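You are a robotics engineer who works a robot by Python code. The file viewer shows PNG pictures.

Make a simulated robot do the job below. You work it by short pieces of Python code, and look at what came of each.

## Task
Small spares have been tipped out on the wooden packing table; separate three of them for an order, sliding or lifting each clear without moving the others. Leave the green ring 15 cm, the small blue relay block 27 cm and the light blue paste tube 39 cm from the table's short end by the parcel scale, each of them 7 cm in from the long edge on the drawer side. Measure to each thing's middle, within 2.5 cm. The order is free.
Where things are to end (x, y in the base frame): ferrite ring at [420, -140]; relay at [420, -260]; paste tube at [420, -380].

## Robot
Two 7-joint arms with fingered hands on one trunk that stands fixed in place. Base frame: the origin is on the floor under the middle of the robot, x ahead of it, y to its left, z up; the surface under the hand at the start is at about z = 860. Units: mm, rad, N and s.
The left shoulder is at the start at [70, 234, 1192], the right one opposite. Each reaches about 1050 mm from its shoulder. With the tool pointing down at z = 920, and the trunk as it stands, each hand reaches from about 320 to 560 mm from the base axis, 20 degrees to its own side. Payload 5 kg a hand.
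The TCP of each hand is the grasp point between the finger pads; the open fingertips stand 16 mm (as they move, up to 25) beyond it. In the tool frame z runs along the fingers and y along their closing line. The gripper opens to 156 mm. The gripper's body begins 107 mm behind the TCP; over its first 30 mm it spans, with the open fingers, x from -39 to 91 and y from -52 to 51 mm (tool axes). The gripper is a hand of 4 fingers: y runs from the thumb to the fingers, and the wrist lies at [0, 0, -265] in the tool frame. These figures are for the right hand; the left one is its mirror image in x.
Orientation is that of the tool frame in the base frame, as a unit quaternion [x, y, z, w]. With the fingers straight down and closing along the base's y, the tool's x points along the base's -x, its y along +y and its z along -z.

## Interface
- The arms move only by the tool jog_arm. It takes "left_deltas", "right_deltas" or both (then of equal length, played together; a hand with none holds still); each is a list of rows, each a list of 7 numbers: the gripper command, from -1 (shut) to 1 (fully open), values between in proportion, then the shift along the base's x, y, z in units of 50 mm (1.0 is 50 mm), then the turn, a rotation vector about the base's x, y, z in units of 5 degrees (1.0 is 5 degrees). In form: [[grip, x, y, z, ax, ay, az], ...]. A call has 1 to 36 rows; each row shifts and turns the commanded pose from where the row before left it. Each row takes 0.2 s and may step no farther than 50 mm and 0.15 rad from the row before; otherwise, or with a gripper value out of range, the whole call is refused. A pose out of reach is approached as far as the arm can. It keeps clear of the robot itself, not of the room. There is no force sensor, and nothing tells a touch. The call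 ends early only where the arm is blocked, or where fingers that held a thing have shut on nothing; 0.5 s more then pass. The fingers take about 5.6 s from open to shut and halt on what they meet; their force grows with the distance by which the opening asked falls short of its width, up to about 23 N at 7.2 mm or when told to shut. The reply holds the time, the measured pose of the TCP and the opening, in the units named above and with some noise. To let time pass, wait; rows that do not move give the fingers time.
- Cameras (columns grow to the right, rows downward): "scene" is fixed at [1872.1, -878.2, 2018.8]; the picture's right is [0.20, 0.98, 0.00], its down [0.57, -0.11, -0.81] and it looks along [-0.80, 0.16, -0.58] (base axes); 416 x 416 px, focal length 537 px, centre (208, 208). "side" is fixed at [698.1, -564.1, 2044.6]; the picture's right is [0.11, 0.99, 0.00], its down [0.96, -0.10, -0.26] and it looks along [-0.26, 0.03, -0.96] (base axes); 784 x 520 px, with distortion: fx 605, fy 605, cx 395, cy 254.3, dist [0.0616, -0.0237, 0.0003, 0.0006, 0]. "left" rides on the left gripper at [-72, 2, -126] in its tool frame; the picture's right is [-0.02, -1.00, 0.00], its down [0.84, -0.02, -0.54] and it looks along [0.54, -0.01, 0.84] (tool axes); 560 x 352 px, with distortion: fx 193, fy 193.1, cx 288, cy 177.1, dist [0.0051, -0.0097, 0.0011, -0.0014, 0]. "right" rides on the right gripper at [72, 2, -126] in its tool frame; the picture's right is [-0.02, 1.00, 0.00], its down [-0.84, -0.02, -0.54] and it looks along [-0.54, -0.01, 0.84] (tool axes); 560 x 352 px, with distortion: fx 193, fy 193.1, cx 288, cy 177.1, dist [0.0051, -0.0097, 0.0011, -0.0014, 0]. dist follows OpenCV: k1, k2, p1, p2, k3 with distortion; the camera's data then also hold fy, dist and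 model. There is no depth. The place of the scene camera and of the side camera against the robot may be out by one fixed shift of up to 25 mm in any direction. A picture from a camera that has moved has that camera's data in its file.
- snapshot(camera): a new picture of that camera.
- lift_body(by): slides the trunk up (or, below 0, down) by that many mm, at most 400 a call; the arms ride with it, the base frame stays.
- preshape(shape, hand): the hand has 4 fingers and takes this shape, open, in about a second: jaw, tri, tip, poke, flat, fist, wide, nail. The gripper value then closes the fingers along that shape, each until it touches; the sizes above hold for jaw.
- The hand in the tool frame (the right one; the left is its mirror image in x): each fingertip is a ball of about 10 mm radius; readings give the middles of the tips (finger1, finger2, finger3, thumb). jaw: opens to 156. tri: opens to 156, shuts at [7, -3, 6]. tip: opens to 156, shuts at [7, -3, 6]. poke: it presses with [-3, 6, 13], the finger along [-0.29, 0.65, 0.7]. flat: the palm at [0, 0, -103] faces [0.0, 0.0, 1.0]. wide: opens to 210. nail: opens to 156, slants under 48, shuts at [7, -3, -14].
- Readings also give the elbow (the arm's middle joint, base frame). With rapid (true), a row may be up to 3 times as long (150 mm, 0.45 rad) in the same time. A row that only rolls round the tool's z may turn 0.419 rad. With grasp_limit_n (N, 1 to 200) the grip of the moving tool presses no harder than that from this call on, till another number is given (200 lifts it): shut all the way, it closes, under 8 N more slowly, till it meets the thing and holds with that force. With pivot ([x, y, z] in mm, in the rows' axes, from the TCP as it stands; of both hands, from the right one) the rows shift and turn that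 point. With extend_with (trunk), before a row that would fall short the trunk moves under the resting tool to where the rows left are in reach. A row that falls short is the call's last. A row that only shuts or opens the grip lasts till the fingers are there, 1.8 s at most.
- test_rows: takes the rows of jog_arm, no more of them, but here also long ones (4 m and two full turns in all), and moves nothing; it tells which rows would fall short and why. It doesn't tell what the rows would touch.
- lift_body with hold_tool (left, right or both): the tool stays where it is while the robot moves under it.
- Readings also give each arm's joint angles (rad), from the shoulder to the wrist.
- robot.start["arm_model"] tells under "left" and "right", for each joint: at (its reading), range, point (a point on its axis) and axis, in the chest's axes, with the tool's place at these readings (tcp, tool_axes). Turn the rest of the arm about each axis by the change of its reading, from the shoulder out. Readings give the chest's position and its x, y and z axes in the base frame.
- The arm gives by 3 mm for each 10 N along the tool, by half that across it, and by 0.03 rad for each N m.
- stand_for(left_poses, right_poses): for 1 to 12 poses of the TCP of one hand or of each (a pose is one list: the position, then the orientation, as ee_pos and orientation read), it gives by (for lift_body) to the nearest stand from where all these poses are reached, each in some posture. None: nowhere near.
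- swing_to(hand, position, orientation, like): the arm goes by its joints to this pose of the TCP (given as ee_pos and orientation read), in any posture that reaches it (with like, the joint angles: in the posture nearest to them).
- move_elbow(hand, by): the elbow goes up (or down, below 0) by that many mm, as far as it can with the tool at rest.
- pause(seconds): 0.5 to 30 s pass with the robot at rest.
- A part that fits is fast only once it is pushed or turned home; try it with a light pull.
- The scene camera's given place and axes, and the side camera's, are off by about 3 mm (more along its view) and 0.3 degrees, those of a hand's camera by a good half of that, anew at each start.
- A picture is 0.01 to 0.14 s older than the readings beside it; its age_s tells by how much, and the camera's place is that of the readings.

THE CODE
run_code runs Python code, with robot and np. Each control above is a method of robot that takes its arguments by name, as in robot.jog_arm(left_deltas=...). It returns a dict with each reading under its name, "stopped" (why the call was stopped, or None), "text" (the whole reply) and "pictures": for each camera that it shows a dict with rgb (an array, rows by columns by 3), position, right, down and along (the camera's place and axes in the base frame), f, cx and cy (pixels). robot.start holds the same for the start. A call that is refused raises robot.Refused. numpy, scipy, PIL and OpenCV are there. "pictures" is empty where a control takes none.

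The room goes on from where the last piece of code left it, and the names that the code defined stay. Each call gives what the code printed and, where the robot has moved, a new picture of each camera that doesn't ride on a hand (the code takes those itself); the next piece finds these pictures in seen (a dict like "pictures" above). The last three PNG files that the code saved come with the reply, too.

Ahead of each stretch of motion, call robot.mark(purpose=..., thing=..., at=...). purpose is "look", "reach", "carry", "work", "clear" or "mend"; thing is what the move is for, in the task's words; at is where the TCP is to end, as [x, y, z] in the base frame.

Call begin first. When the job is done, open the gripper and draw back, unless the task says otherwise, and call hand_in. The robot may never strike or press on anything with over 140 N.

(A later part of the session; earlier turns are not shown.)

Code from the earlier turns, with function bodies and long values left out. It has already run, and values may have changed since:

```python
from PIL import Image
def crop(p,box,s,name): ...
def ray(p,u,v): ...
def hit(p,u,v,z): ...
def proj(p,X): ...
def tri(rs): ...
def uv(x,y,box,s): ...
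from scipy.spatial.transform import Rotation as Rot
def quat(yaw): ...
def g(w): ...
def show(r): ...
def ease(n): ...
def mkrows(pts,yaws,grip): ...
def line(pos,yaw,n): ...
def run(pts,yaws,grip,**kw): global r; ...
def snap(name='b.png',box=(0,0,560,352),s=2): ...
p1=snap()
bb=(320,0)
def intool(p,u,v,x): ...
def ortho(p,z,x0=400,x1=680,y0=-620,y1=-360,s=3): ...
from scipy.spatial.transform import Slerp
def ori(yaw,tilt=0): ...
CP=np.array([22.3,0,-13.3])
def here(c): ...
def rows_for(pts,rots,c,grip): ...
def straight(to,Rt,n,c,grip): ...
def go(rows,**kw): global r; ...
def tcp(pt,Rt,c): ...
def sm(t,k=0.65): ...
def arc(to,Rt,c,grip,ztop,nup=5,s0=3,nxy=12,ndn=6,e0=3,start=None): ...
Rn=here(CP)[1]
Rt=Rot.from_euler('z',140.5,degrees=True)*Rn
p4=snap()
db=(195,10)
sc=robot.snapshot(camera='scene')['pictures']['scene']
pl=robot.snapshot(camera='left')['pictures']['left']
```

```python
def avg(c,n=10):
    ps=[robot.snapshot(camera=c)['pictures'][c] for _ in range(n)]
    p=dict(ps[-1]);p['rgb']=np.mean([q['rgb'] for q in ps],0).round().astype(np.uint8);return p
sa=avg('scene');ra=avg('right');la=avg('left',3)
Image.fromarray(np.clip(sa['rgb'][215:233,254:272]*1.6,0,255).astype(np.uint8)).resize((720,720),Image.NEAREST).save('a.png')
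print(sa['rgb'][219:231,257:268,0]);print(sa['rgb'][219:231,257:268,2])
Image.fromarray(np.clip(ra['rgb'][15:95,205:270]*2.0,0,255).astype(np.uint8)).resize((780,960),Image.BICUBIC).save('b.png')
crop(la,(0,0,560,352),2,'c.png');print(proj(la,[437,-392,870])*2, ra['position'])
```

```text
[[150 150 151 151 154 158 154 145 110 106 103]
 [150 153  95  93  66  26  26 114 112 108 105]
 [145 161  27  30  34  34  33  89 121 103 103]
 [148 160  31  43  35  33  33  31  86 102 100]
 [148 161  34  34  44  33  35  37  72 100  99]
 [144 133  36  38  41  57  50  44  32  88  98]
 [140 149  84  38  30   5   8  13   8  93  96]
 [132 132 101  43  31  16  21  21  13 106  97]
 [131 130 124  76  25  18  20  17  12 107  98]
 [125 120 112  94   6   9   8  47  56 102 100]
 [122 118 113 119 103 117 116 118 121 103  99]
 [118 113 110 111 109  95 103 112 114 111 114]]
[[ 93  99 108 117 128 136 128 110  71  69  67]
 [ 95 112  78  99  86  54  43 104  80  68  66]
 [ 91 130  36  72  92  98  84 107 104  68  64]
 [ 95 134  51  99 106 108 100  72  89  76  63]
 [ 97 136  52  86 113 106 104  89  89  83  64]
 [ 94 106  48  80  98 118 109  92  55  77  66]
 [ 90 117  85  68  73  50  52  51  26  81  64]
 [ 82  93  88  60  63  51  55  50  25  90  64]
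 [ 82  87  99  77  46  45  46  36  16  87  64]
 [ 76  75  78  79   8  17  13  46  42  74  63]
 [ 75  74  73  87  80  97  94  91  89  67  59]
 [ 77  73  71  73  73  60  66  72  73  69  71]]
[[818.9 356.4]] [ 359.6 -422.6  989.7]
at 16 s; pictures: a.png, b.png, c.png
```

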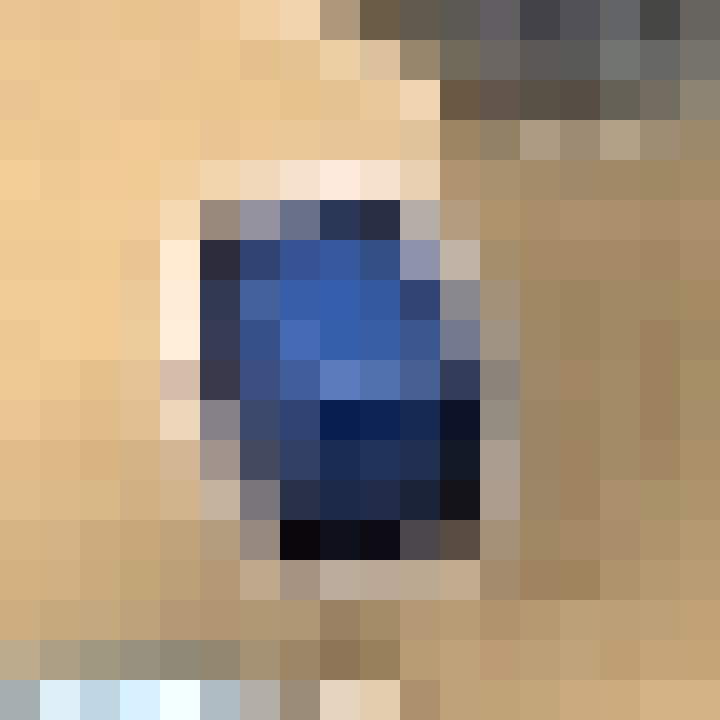

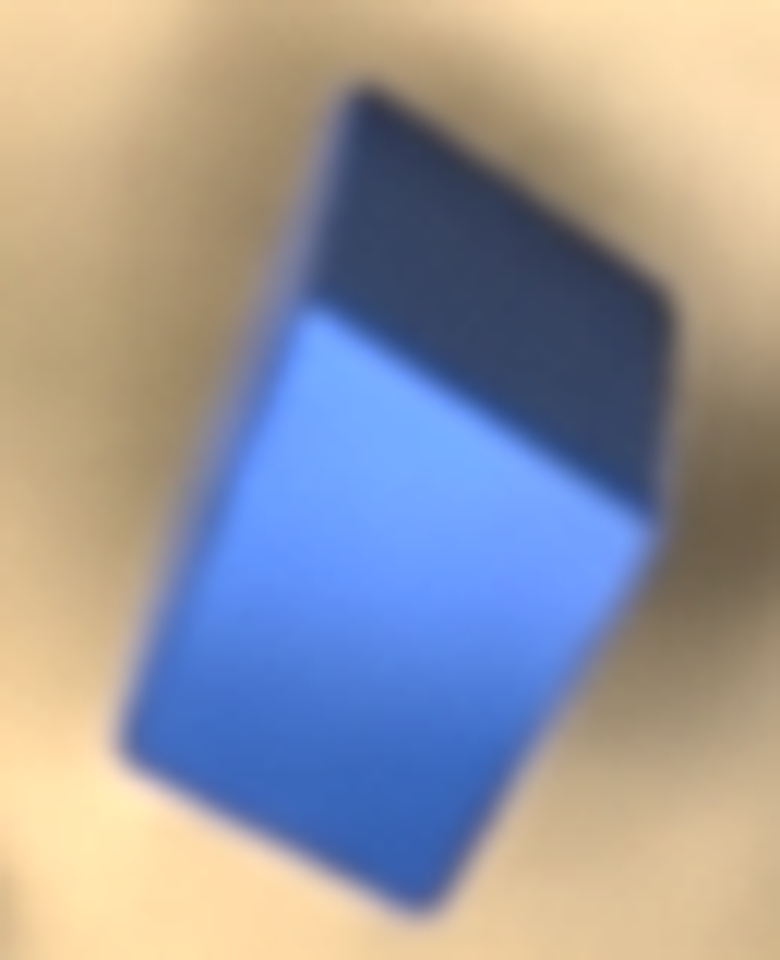

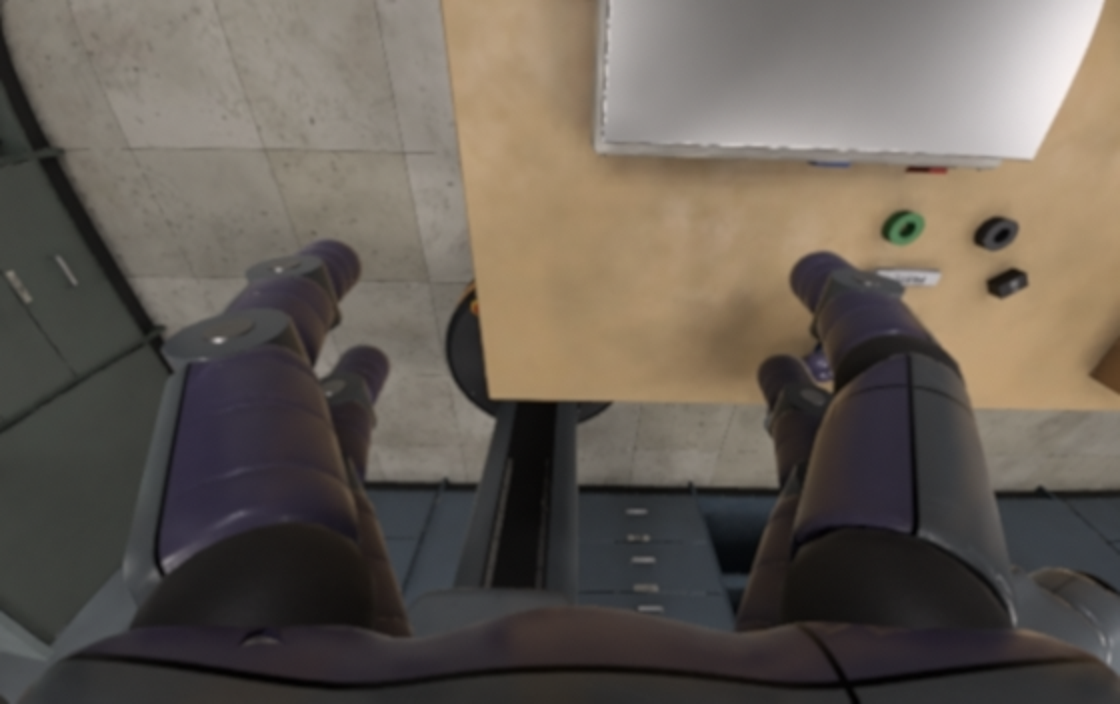

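```python
CP=np.array([22.,0,6]); CM=np.array([0,0,6.])
Rg=ori(92,0)
robot.mark(purpose='mend',thing='small blue relay block',at=tcp([436.5,-400.7,871],Rg,CP))
r=robot.preshape(shape='jaw',hand='right');show(r)
rows=straight([436.5,-400.7,900],Rg,20,CP,g(38))
t=robot.test_rows(right_deltas=rows)['text'];print(t)
if t.startswith('every'):
    go(rows);p5=snap();crop(p5,(230,80,370,200),8,'a.png')
```

```text
t 16.9 stopped None pos [458.8, -343.4, 916.7] q [-0.325, 0.909, 0.086, 0.246] w 143.5
 tips tool [[21.7, 83.0, 6.9], [-21.6, 82.3, 6.4], [-22.3, -83.4, 7.2], [21.4, -82.6, 6.8]]
 tips base [[394.5, -288.9, 899.5], [423.6, -265.8, 921.7], [529.3, -393.4, 922.0], [499.5, -416.9, 900.3]]
 joints [0.749, 2.072, -1.114, 2.258, -1.117, 0.66, 0.911] elbow [-14.7, -557.6, 1305.3] chest [1.4, -1.2, 1191.9]
every row is in reach
right fingertips at the last pose, as now bent (base frame): [[350.0, -405.0, 900.0], [348.0, -361.0, 899.0], [522.0, -354.0, 899.0], [524.0, -398.0, 899.0]]
t 21.4 stopped None pos [435.7, -379.9, 904.6] q [0.719, -0.695, 0.002, 0.0] w 37.5
 tips tool [[22.8, 27.6, 6.1], [-22.8, 27.8, 7.1], [-22.3, -28.6, 7.4], [22.6, -28.5, 6.1]]
 tips base [[408.9, -403.6, 898.5], [407.2, -358.1, 897.4], [463.5, -356.7, 897.2], [465.0, -401.5, 898.6]]
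 joints [0.592, 1.738, -0.707, 2.101, -1.508, 1.407, 0.389] elbow [69.2, -584.8, 1236.2] chest [1.5, -1.3, 1191.8]
 pinch [ 436.5 -401.9  898.7] mid [ 435.7 -379.9  898.6]
at 21 s; pictures: scene, side, b.png, a.png
```

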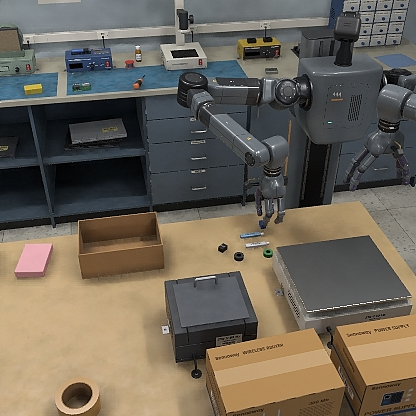

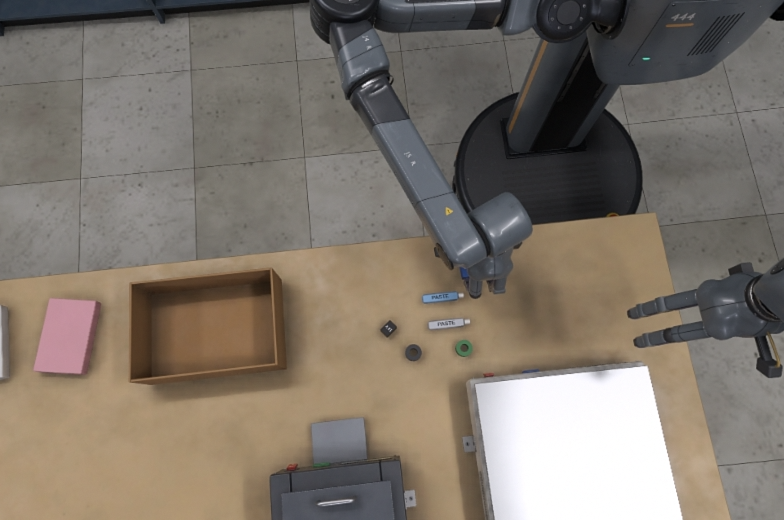

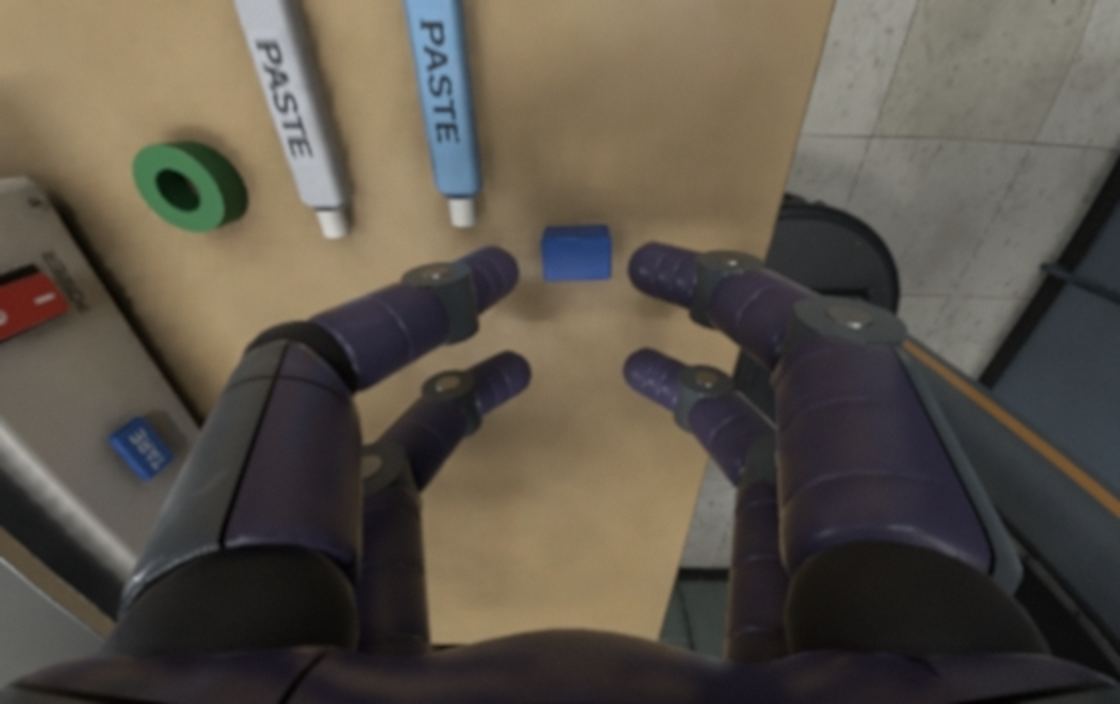

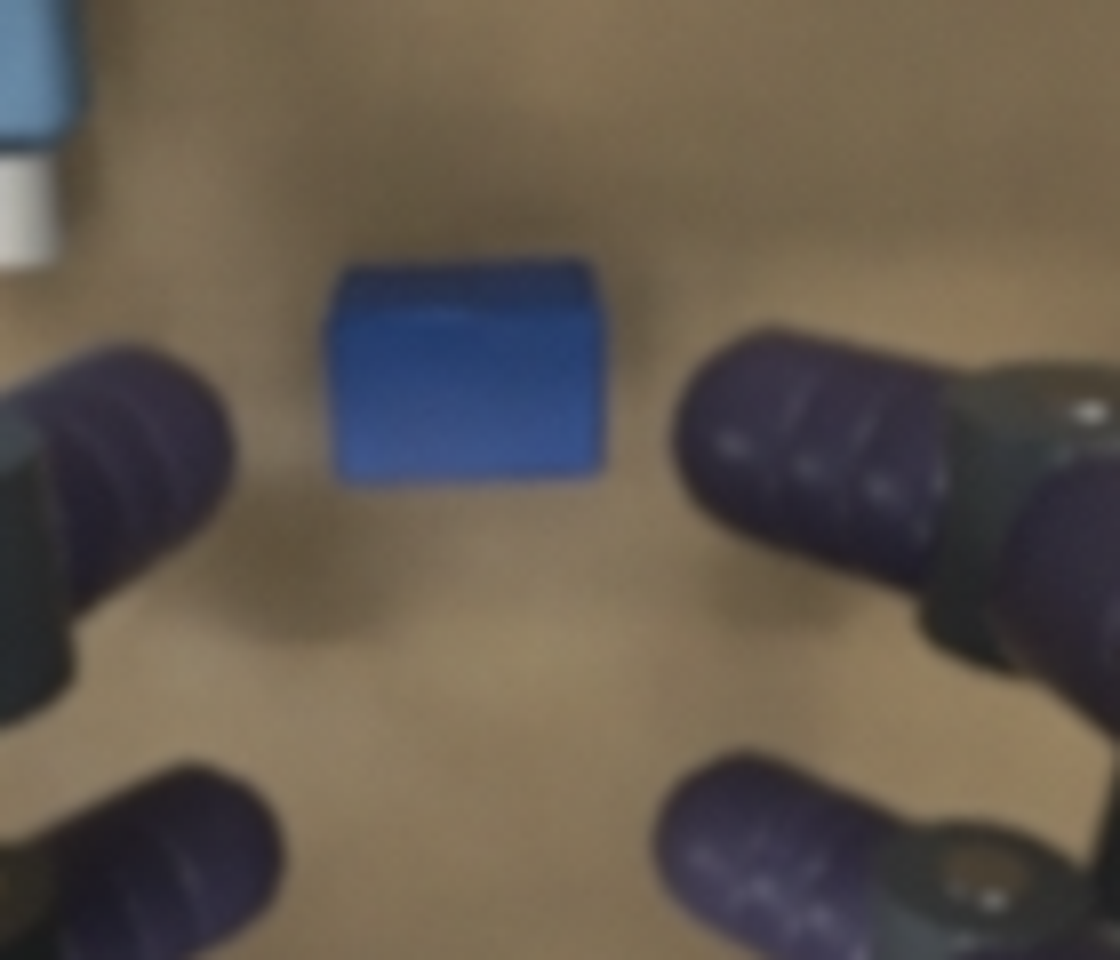

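```python
eb=(230,80)
A=[(393,333),(716,540),(502,900),(220,745)];B=[(608,312),(603,478),(337,487),(328,320)]
Xs=[]
for a,b in zip(A,B):
    X,e=tri([ray(p4,*uv(*a,db,11)),ray(p5,*uv(*b,eb,8))]);Xs.append(X);print(X,np.round(e,1))
print('mean',np.mean(Xs,0))
print([hit(p5,*uv(*b,eb,8),879.5) for b in B],[hit(p5,*uv(*b,eb,8),860) for b in [(343,264),(590,257)]])
pa=avg('right',8)
Image.fromarray(np.clip(pa['rgb'][100:150,260:320]*2.0,0,255).astype(np.uint8)).resize((900,750),Image.BICUBIC).save('a.png')
Image.fromarray(ortho(pa,871,x0=400,x1=700,y0=-520,y1=-300,s=3)).save('b.png')
def rollrows(p0,Ra,to,ang,n=16):
    i=np.arange(n+1);s=sm((i-1)/(n-3));sr=sm((i-1)/(n-2))
    pts=p0+s[:,None]*(np.array(to)-p0)
    pts[:,2]=p0[2]+(880-p0[2])*sm(i/2)+(to[2]-880)*sm((i-(n-3))/3)
    rots=Rot.from_rotvec(np.outer(sr*ang,Ra.apply([0,-1,0])),degrees=True)*Ra
    return rows_for(pts,rots,CP,-1)
pg=np.array([436.5,-400.7,870.5])
rows=straight(pg,None,4,CP,g(38))+rollrows(pg,here(CP)[1],[420,-257,873],57)
print(robot.test_rows(right_deltas=rows)['text'])
```

```text
[ 422.8 -409.8  880.5] [0.1 0.1]
[ 422.3 -392.6  880. ] [0.1 0.1]
[ 449.8 -391.2  879.5] [0.2 0.2]
[ 450.1 -408.5  879.4] [0.2 0.2]
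mean [ 436.3 -400.5  879.8]
[array([ 422.7, -409.5,  879.5]), array([ 422.2, -392.3,  879.5]), array([ 449.9, -391. ,  879.5]), array([ 450.1, -408.4,  879.5])] [array([ 450. , -408.7,  860. ]), array([ 423.3, -409.8,  860. ])]
every row is in reach
right fingertips at the last pose, as now bent (base frame): [[392.0, -257.0, 874.0], [391.0, -233.0, 910.0], [447.0, -231.0, 911.0], [449.0, -255.0, 874.0]]
at 21 s; pictures: scene, side, a.png, b.png
```

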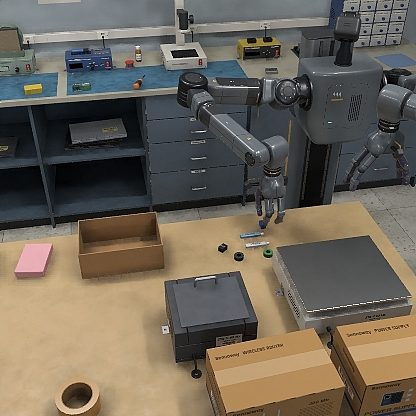

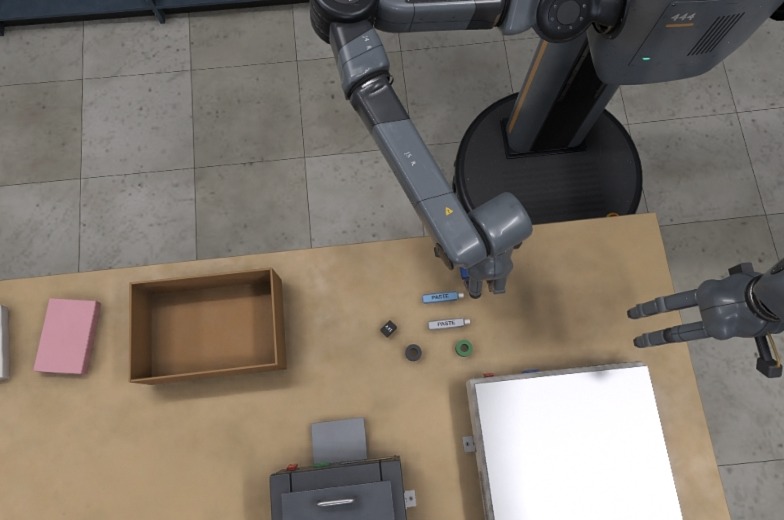

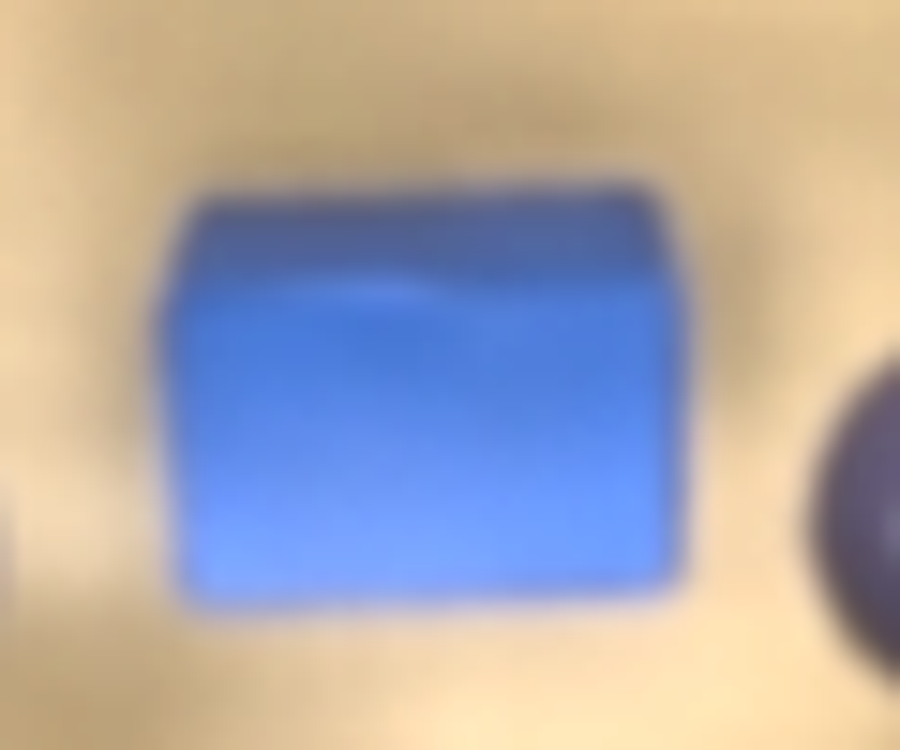

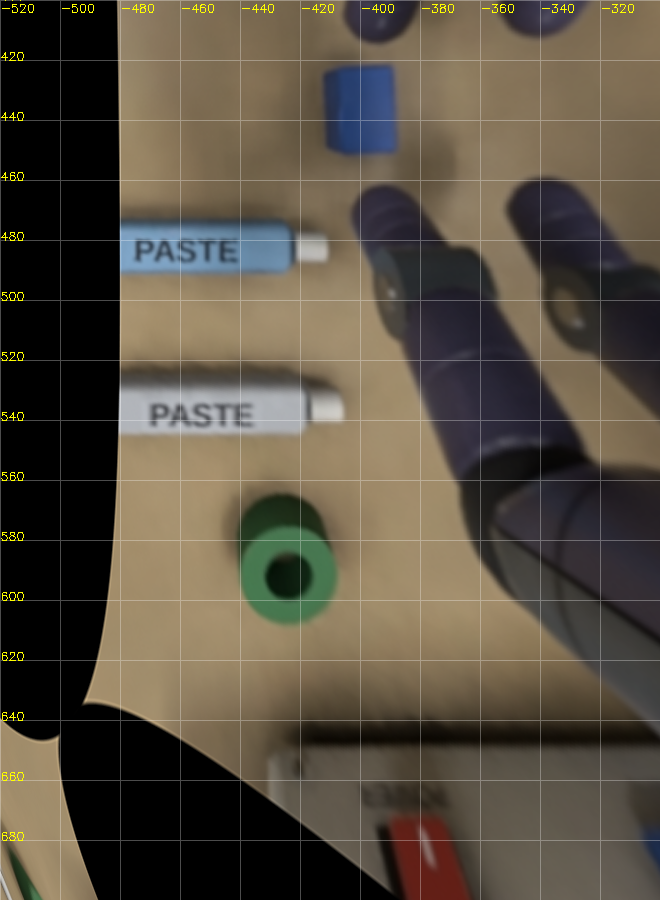

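```python
go(straight([436.1,-400.0,870.8],None,4,CP,g(38)))
pc=here(CP)[0]
if np.linalg.norm(pc[:2]-[436.3,-400.3])<2 and pc[2]<872.5:
    go([[-1,0,0,0,0,0,0]],grasp_limit_n=8)
p6=snap();crop(p6,(230,80,370,200),8,'a.png')
```

```text
t 22.7 stopped None pos [436.4, -378.6, 878.1] q [0.719, -0.695, 0.002, 0.0] w 37.5
 tips tool [[22.8, 27.6, 6.1], [-21.9, 27.9, 6.3], [-22.3, -28.6, 7.4], [22.6, -28.5, 6.1]]
 tips base [[409.6, -402.3, 872.0], [407.8, -357.7, 871.7], [464.2, -355.4, 870.7], [465.7, -400.2, 872.1]]
 joints [0.56, 1.714, -0.733, 2.094, -1.552, 1.363, 0.401] elbow [76.4, -585.7, 1227.0] chest [1.3, -1.1, 1191.9]
 pinch [ 437.2 -400.6  872.2] mid [ 436.4 -378.6  872.1]
t 24.5 stopped None pos [436.4, -378.7, 877.6] q [0.719, -0.695, 0.002, 0.0] w 15.6
 tips tool [[21.3, 21.3, 6.0], [-21.4, 8.6, 5.0], [-22.5, -5.1, 6.0], [21.5, -21.0, 6.0]]
 tips base [[415.9, -400.7, 871.6], [427.1, -357.6, 872.5], [440.8, -356.1, 871.5], [458.1, -399.5, 871.7]]
 joints [0.56, 1.714, -0.735, 2.096, -1.552, 1.363, 0.401] elbow [76.0, -587.3, 1231.5] chest [1.5, -1.3, 1191.8]
 pinch [ 437.2 -400.7  871.7] mid [ 436.4 -378.7  871.6]
at 25 s; pictures: scene, side, b.png, a.png
```

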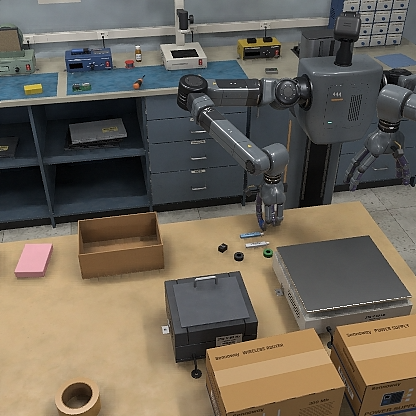

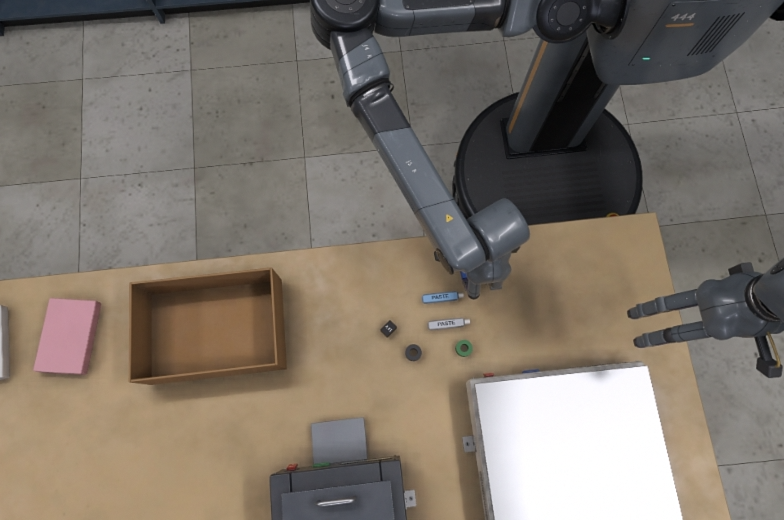

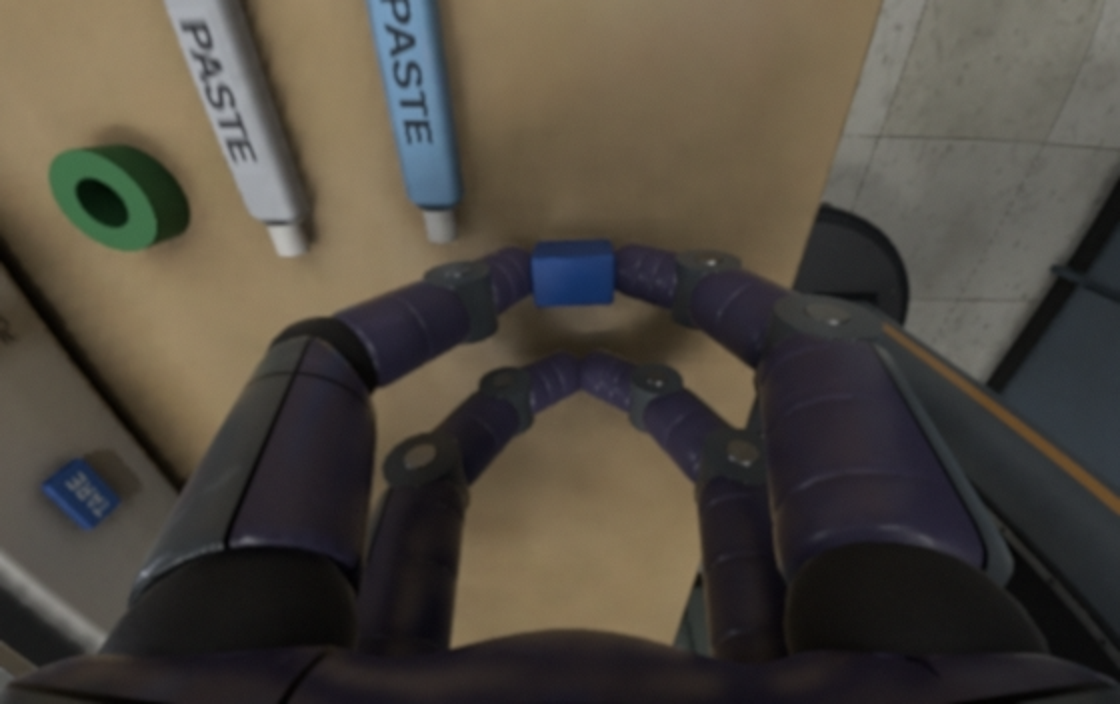

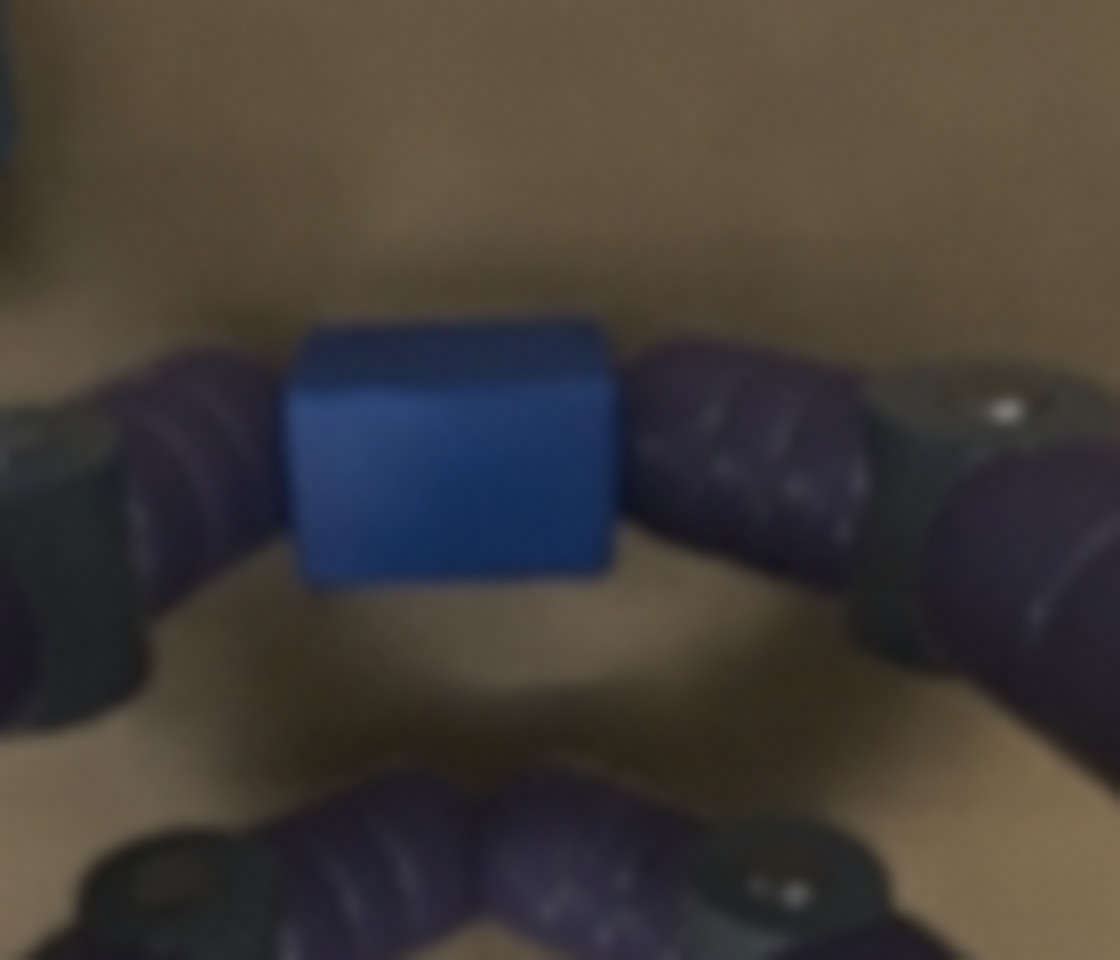

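```python
p0,Ra=here(CP)
robot.mark(purpose='carry',thing='small blue relay block',at=tcp([420,-255,873.3],ori(92,58),CP))
rows=rollrows(p0,Ra,[420,-255,873.3],58,n=16)
t=robot.test_rows(right_deltas=rows)['text'];print(t)
if t.startswith('every'):
    go(rows);p7=snap();crop(p7,(230,80,370,200),8,'a.png')
```

```text
every row is in reach
right fingertips at the last pose, as now bent (base frame): [[398.0, -255.0, 873.0], [409.0, -232.0, 911.0], [424.0, -230.0, 911.0], [440.0, -253.0, 873.0]]
t 28.2 stopped None pos [418.7, -249.0, 895.3] q [0.63, -0.608, -0.348, -0.336] w 15.5
 tips tool [[21.3, 21.3, 6.0], [-21.4, 8.6, 5.0], [-22.5, -5.1, 6.0], [21.8, -22.1, 6.0]]
 tips base [[397.6, -256.0, 874.1], [409.5, -233.7, 910.8], [423.2, -231.8, 911.2], [441.0, -254.7, 873.7]]
 joints [0.606, 1.752, -1.208, 2.005, -0.476, 1.051, -0.422] elbow [62.5, -583.5, 1226.4] chest [1.4, -1.0, 1191.9]
 pinch [ 418.9 -255.6  873.5] mid [ 418.5 -243.9  892.1]
at 28 s; pictures: scene, side, b.png, a.png
```

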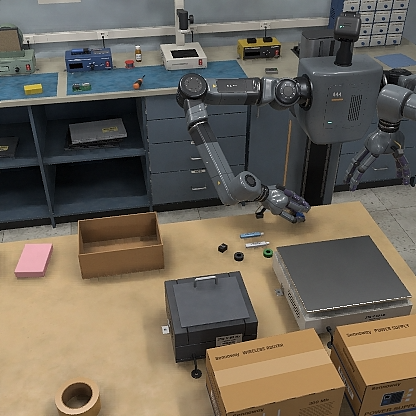

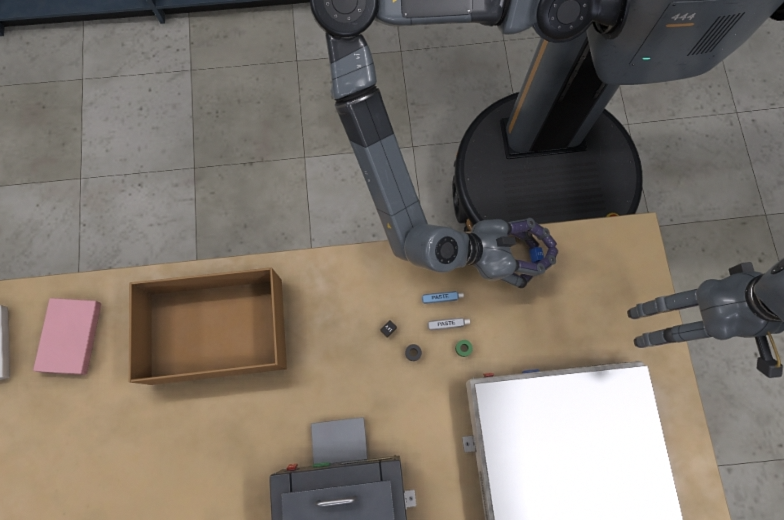

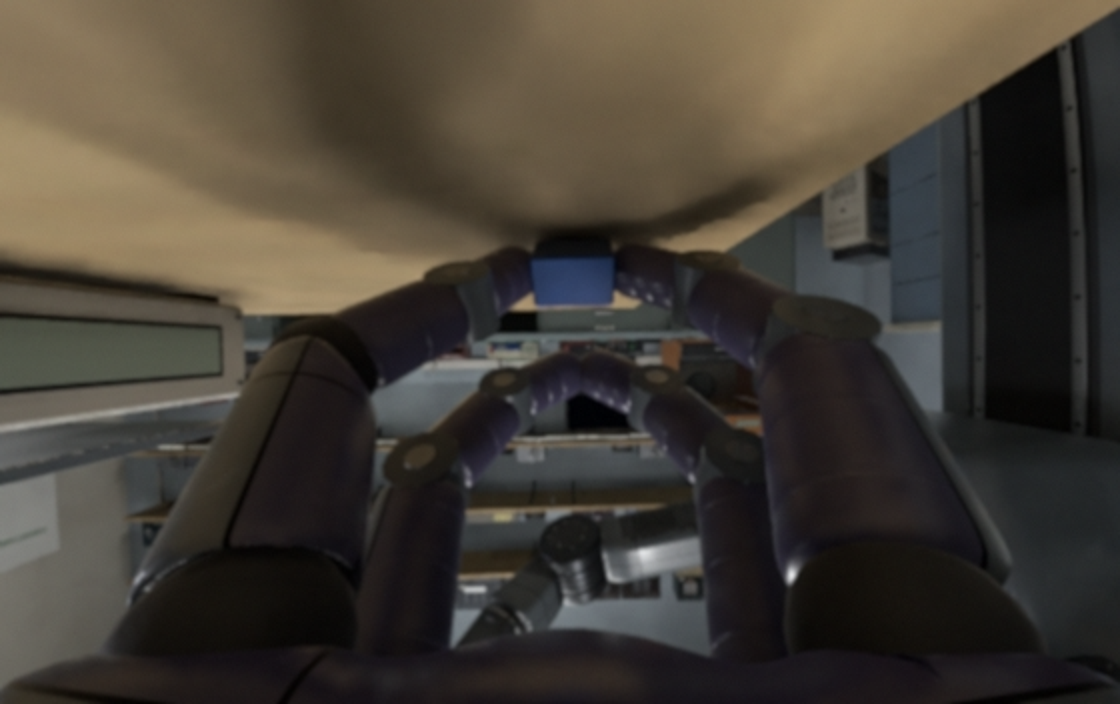

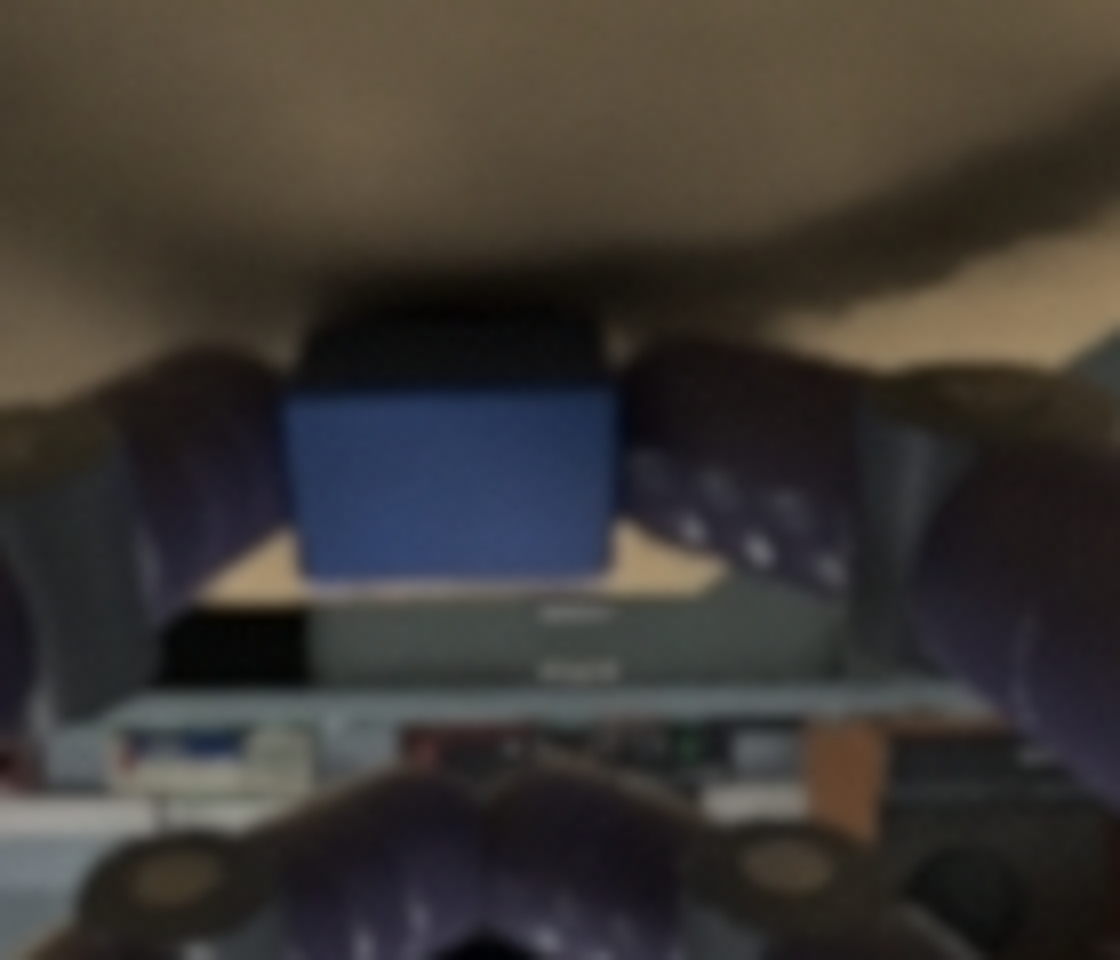

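```python
robot.mark(purpose='clear',thing='small blue relay block',at=tcp([419,-258,900],ori(92,52),CP))
go([[g(38),0,0,0,0,0,0]]+straight([419,-258,900],ori(92,52),3,CP,g(38)))
Rtu=ori(91,0)
robot.mark(purpose='reach',thing='light blue paste tube',at=tcp([483,-456,869.5],Rtu,CM))
to=np.array([483,-456,898.])+Rtu.apply(CP-CM)
rows=straight(to,Rtu,12,CP,g(29))
t=robot.test_rows(right_deltas=rows)['text'];print(t)
if t.startswith('every') and r['stopped'] is None:
    go(rows);p8=snap();crop(p8,(210,90,350,210),8,'a.png')
    s8=robot.snapshot(camera='side')['pictures']['side'];crop(s8,(490,215,590,295),8,'c.png')
```

```text
t 30.2 stopped None pos [419.9, -246.8, 922.2] q [0.646, -0.624, -0.315, -0.307] w 38.7
 tips tool [[23.0, 29.4, 5.8], [-21.6, 28.7, 6.4], [-22.4, -28.4, 5.9], [22.6, -28.3, 5.9]]
 tips base [[390.9, -257.3, 900.4], [390.6, -229.5, 935.2], [447.6, -227.5, 936.4], [448.6, -255.1, 900.8]]
 joints [0.627, 1.805, -1.124, 2.065, -0.569, 1.045, -0.276] elbow [51.0, -579.1, 1244.3] chest [1.2, -1.0, 1191.8]
 pinch [ 420.3 -255.5  901.1] mid [ 419.8 -242.1  918.5]
every row is in reach
right fingertips at the last pose, as now bent (base frame): [[453.0, -479.0, 897.0], [453.0, -435.0, 897.0], [510.0, -434.0, 897.0], [511.0, -478.0, 897.0]]
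t 33.2 stopped None pos [481.6, -455.3, 902.2] q [0.714, -0.7, 0.002, 0.002] w 26.7
 tips tool [[22.0, 23.7, 6.8], [-21.9, 25.4, 5.6], [-22.3, -24.0, 7.1], [22.1, -24.2, 7.4]]
 tips base [[458.3, -477.8, 895.5], [455.8, -433.9, 896.5], [505.2, -432.6, 895.0], [506.2, -477.0, 894.9]]
 joints [0.578, 1.686, -0.691, 1.873, -1.513, 1.44, 0.209] elbow [80.9, -584.4, 1221.5] chest [1.2, -1.2, 1191.8]
 pinch [ 482.  -477.3  896.3] mid [ 481.6 -455.3  896.2]
at 33 s; pictures: scene, side, b.png, a.png, c.png
```

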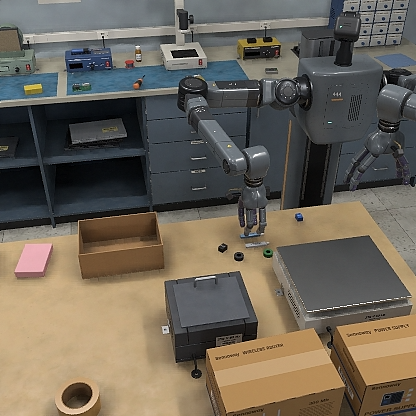

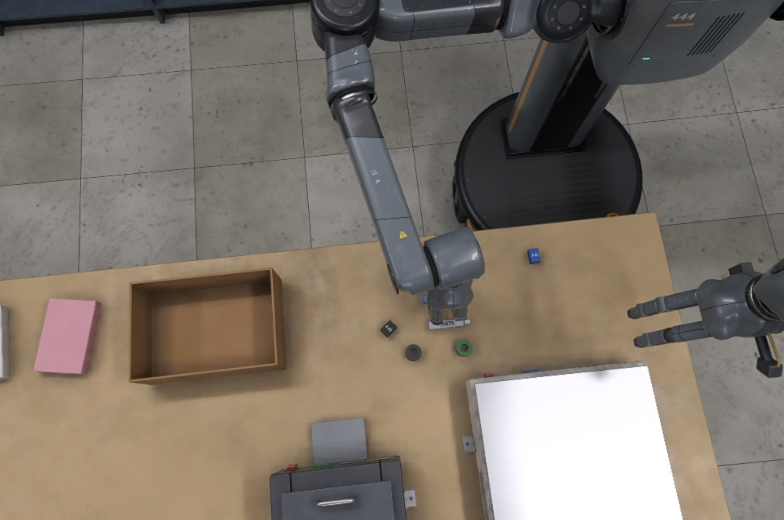

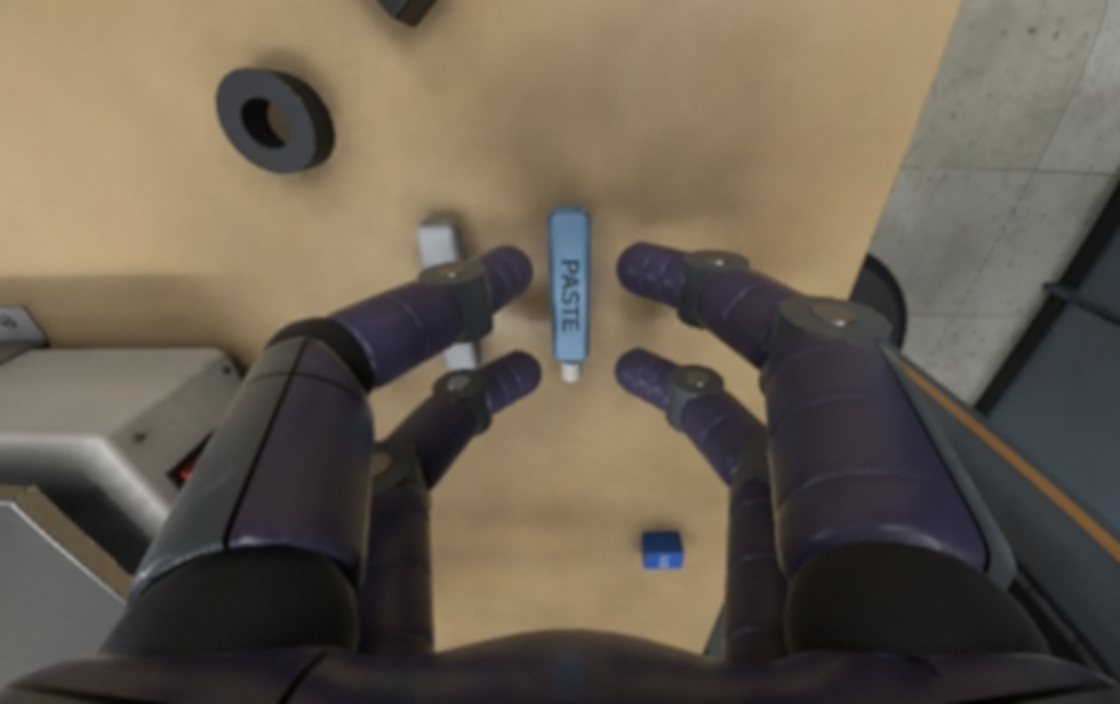

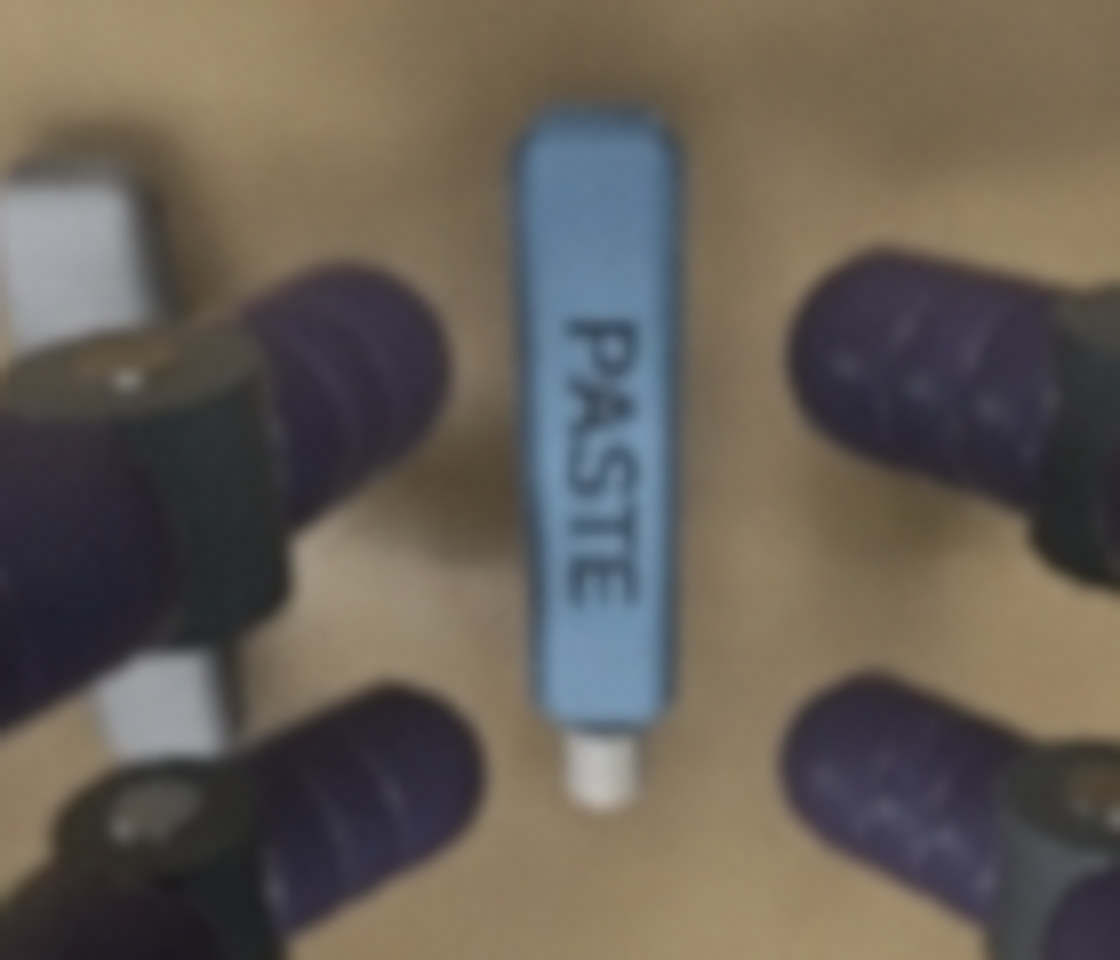

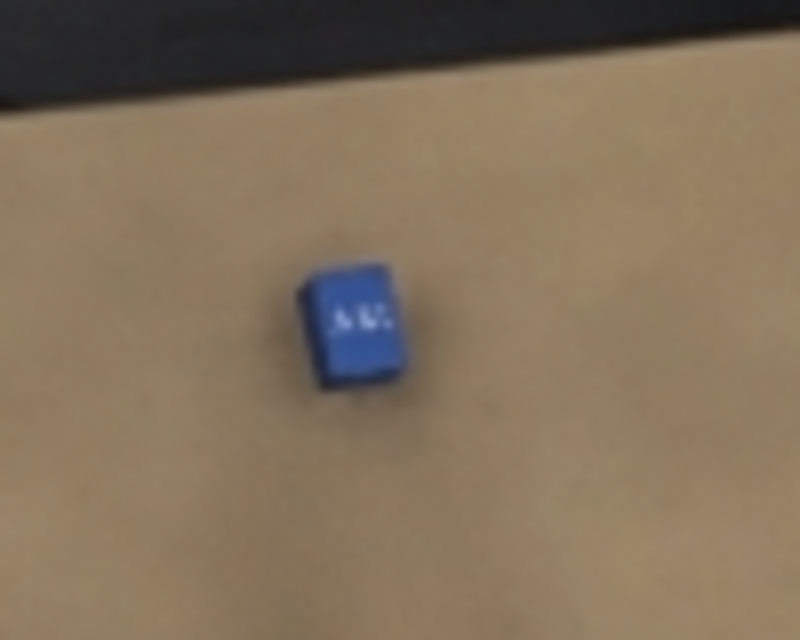

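```python
fb=(210,90)
print('relay',hit(p8,*uv(663,560,(0,0),2),877))
print('label',tri([ray(p8,*uv(603,478,fb,8)),ray(p1,*uv(328,355,bb,7)),ray(p4,*uv(236,129,(0,0),2)),ray(p5,*uv(441,87,(0,0),2))]))
E=[hit(p8,*uv(*q,fb,8),z) for q,z in [((597,118),870),((605,728),870),((603,810),868)]];print(E)
go(straight([482.7,-456,870.0],None,4,CM,g(29)))
pc=here(CM)[0]
if abs(pc[0]-483)<2.5 and pc[2]<871.6:
    go([[-1,0,0,0,0,0,0]],grasp_limit_n=4)
p9=snap();crop(p9,(210,90,350,210),8,'a.png')
```

```text
relay [ 418.9 -255.5  877. ]
label (array([ 482.1, -456.9,  874.7]), [np.float64(0.5596860219085813), np.float64(1.6170825976514798), np.float64(1.3052055151985746), np.float64(0.5323223269602148)])
[array([ 482.8, -493.3,  870. ]), array([ 482.9, -421. ,  870. ]), array([ 483.3, -406.9,  868. ])]
t 34.3 stopped None pos [483.0, -457.1, 878.5] q [0.714, -0.7, 0.001, 0.002] w 26.7
 tips tool [[22.0, 23.7, 6.8], [-21.9, 25.4, 5.6], [-21.2, -23.4, 5.6], [22.1, -24.2, 7.4]]
 tips base [[459.7, -479.6, 871.8], [457.2, -435.7, 872.8], [506.0, -435.5, 872.8], [507.6, -478.7, 871.2]]
 joints [0.553, 1.663, -0.712, 1.859, -1.541, 1.4, 0.211] elbow [89.4, -586.7, 1211.2] chest [1.1, -1.0, 1191.9]
 pinch [ 483.4 -479.1  872.6] mid [ 483.  -457.1  872.5]
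at 34 s; pictures: scene, side, b.png, a.png
```

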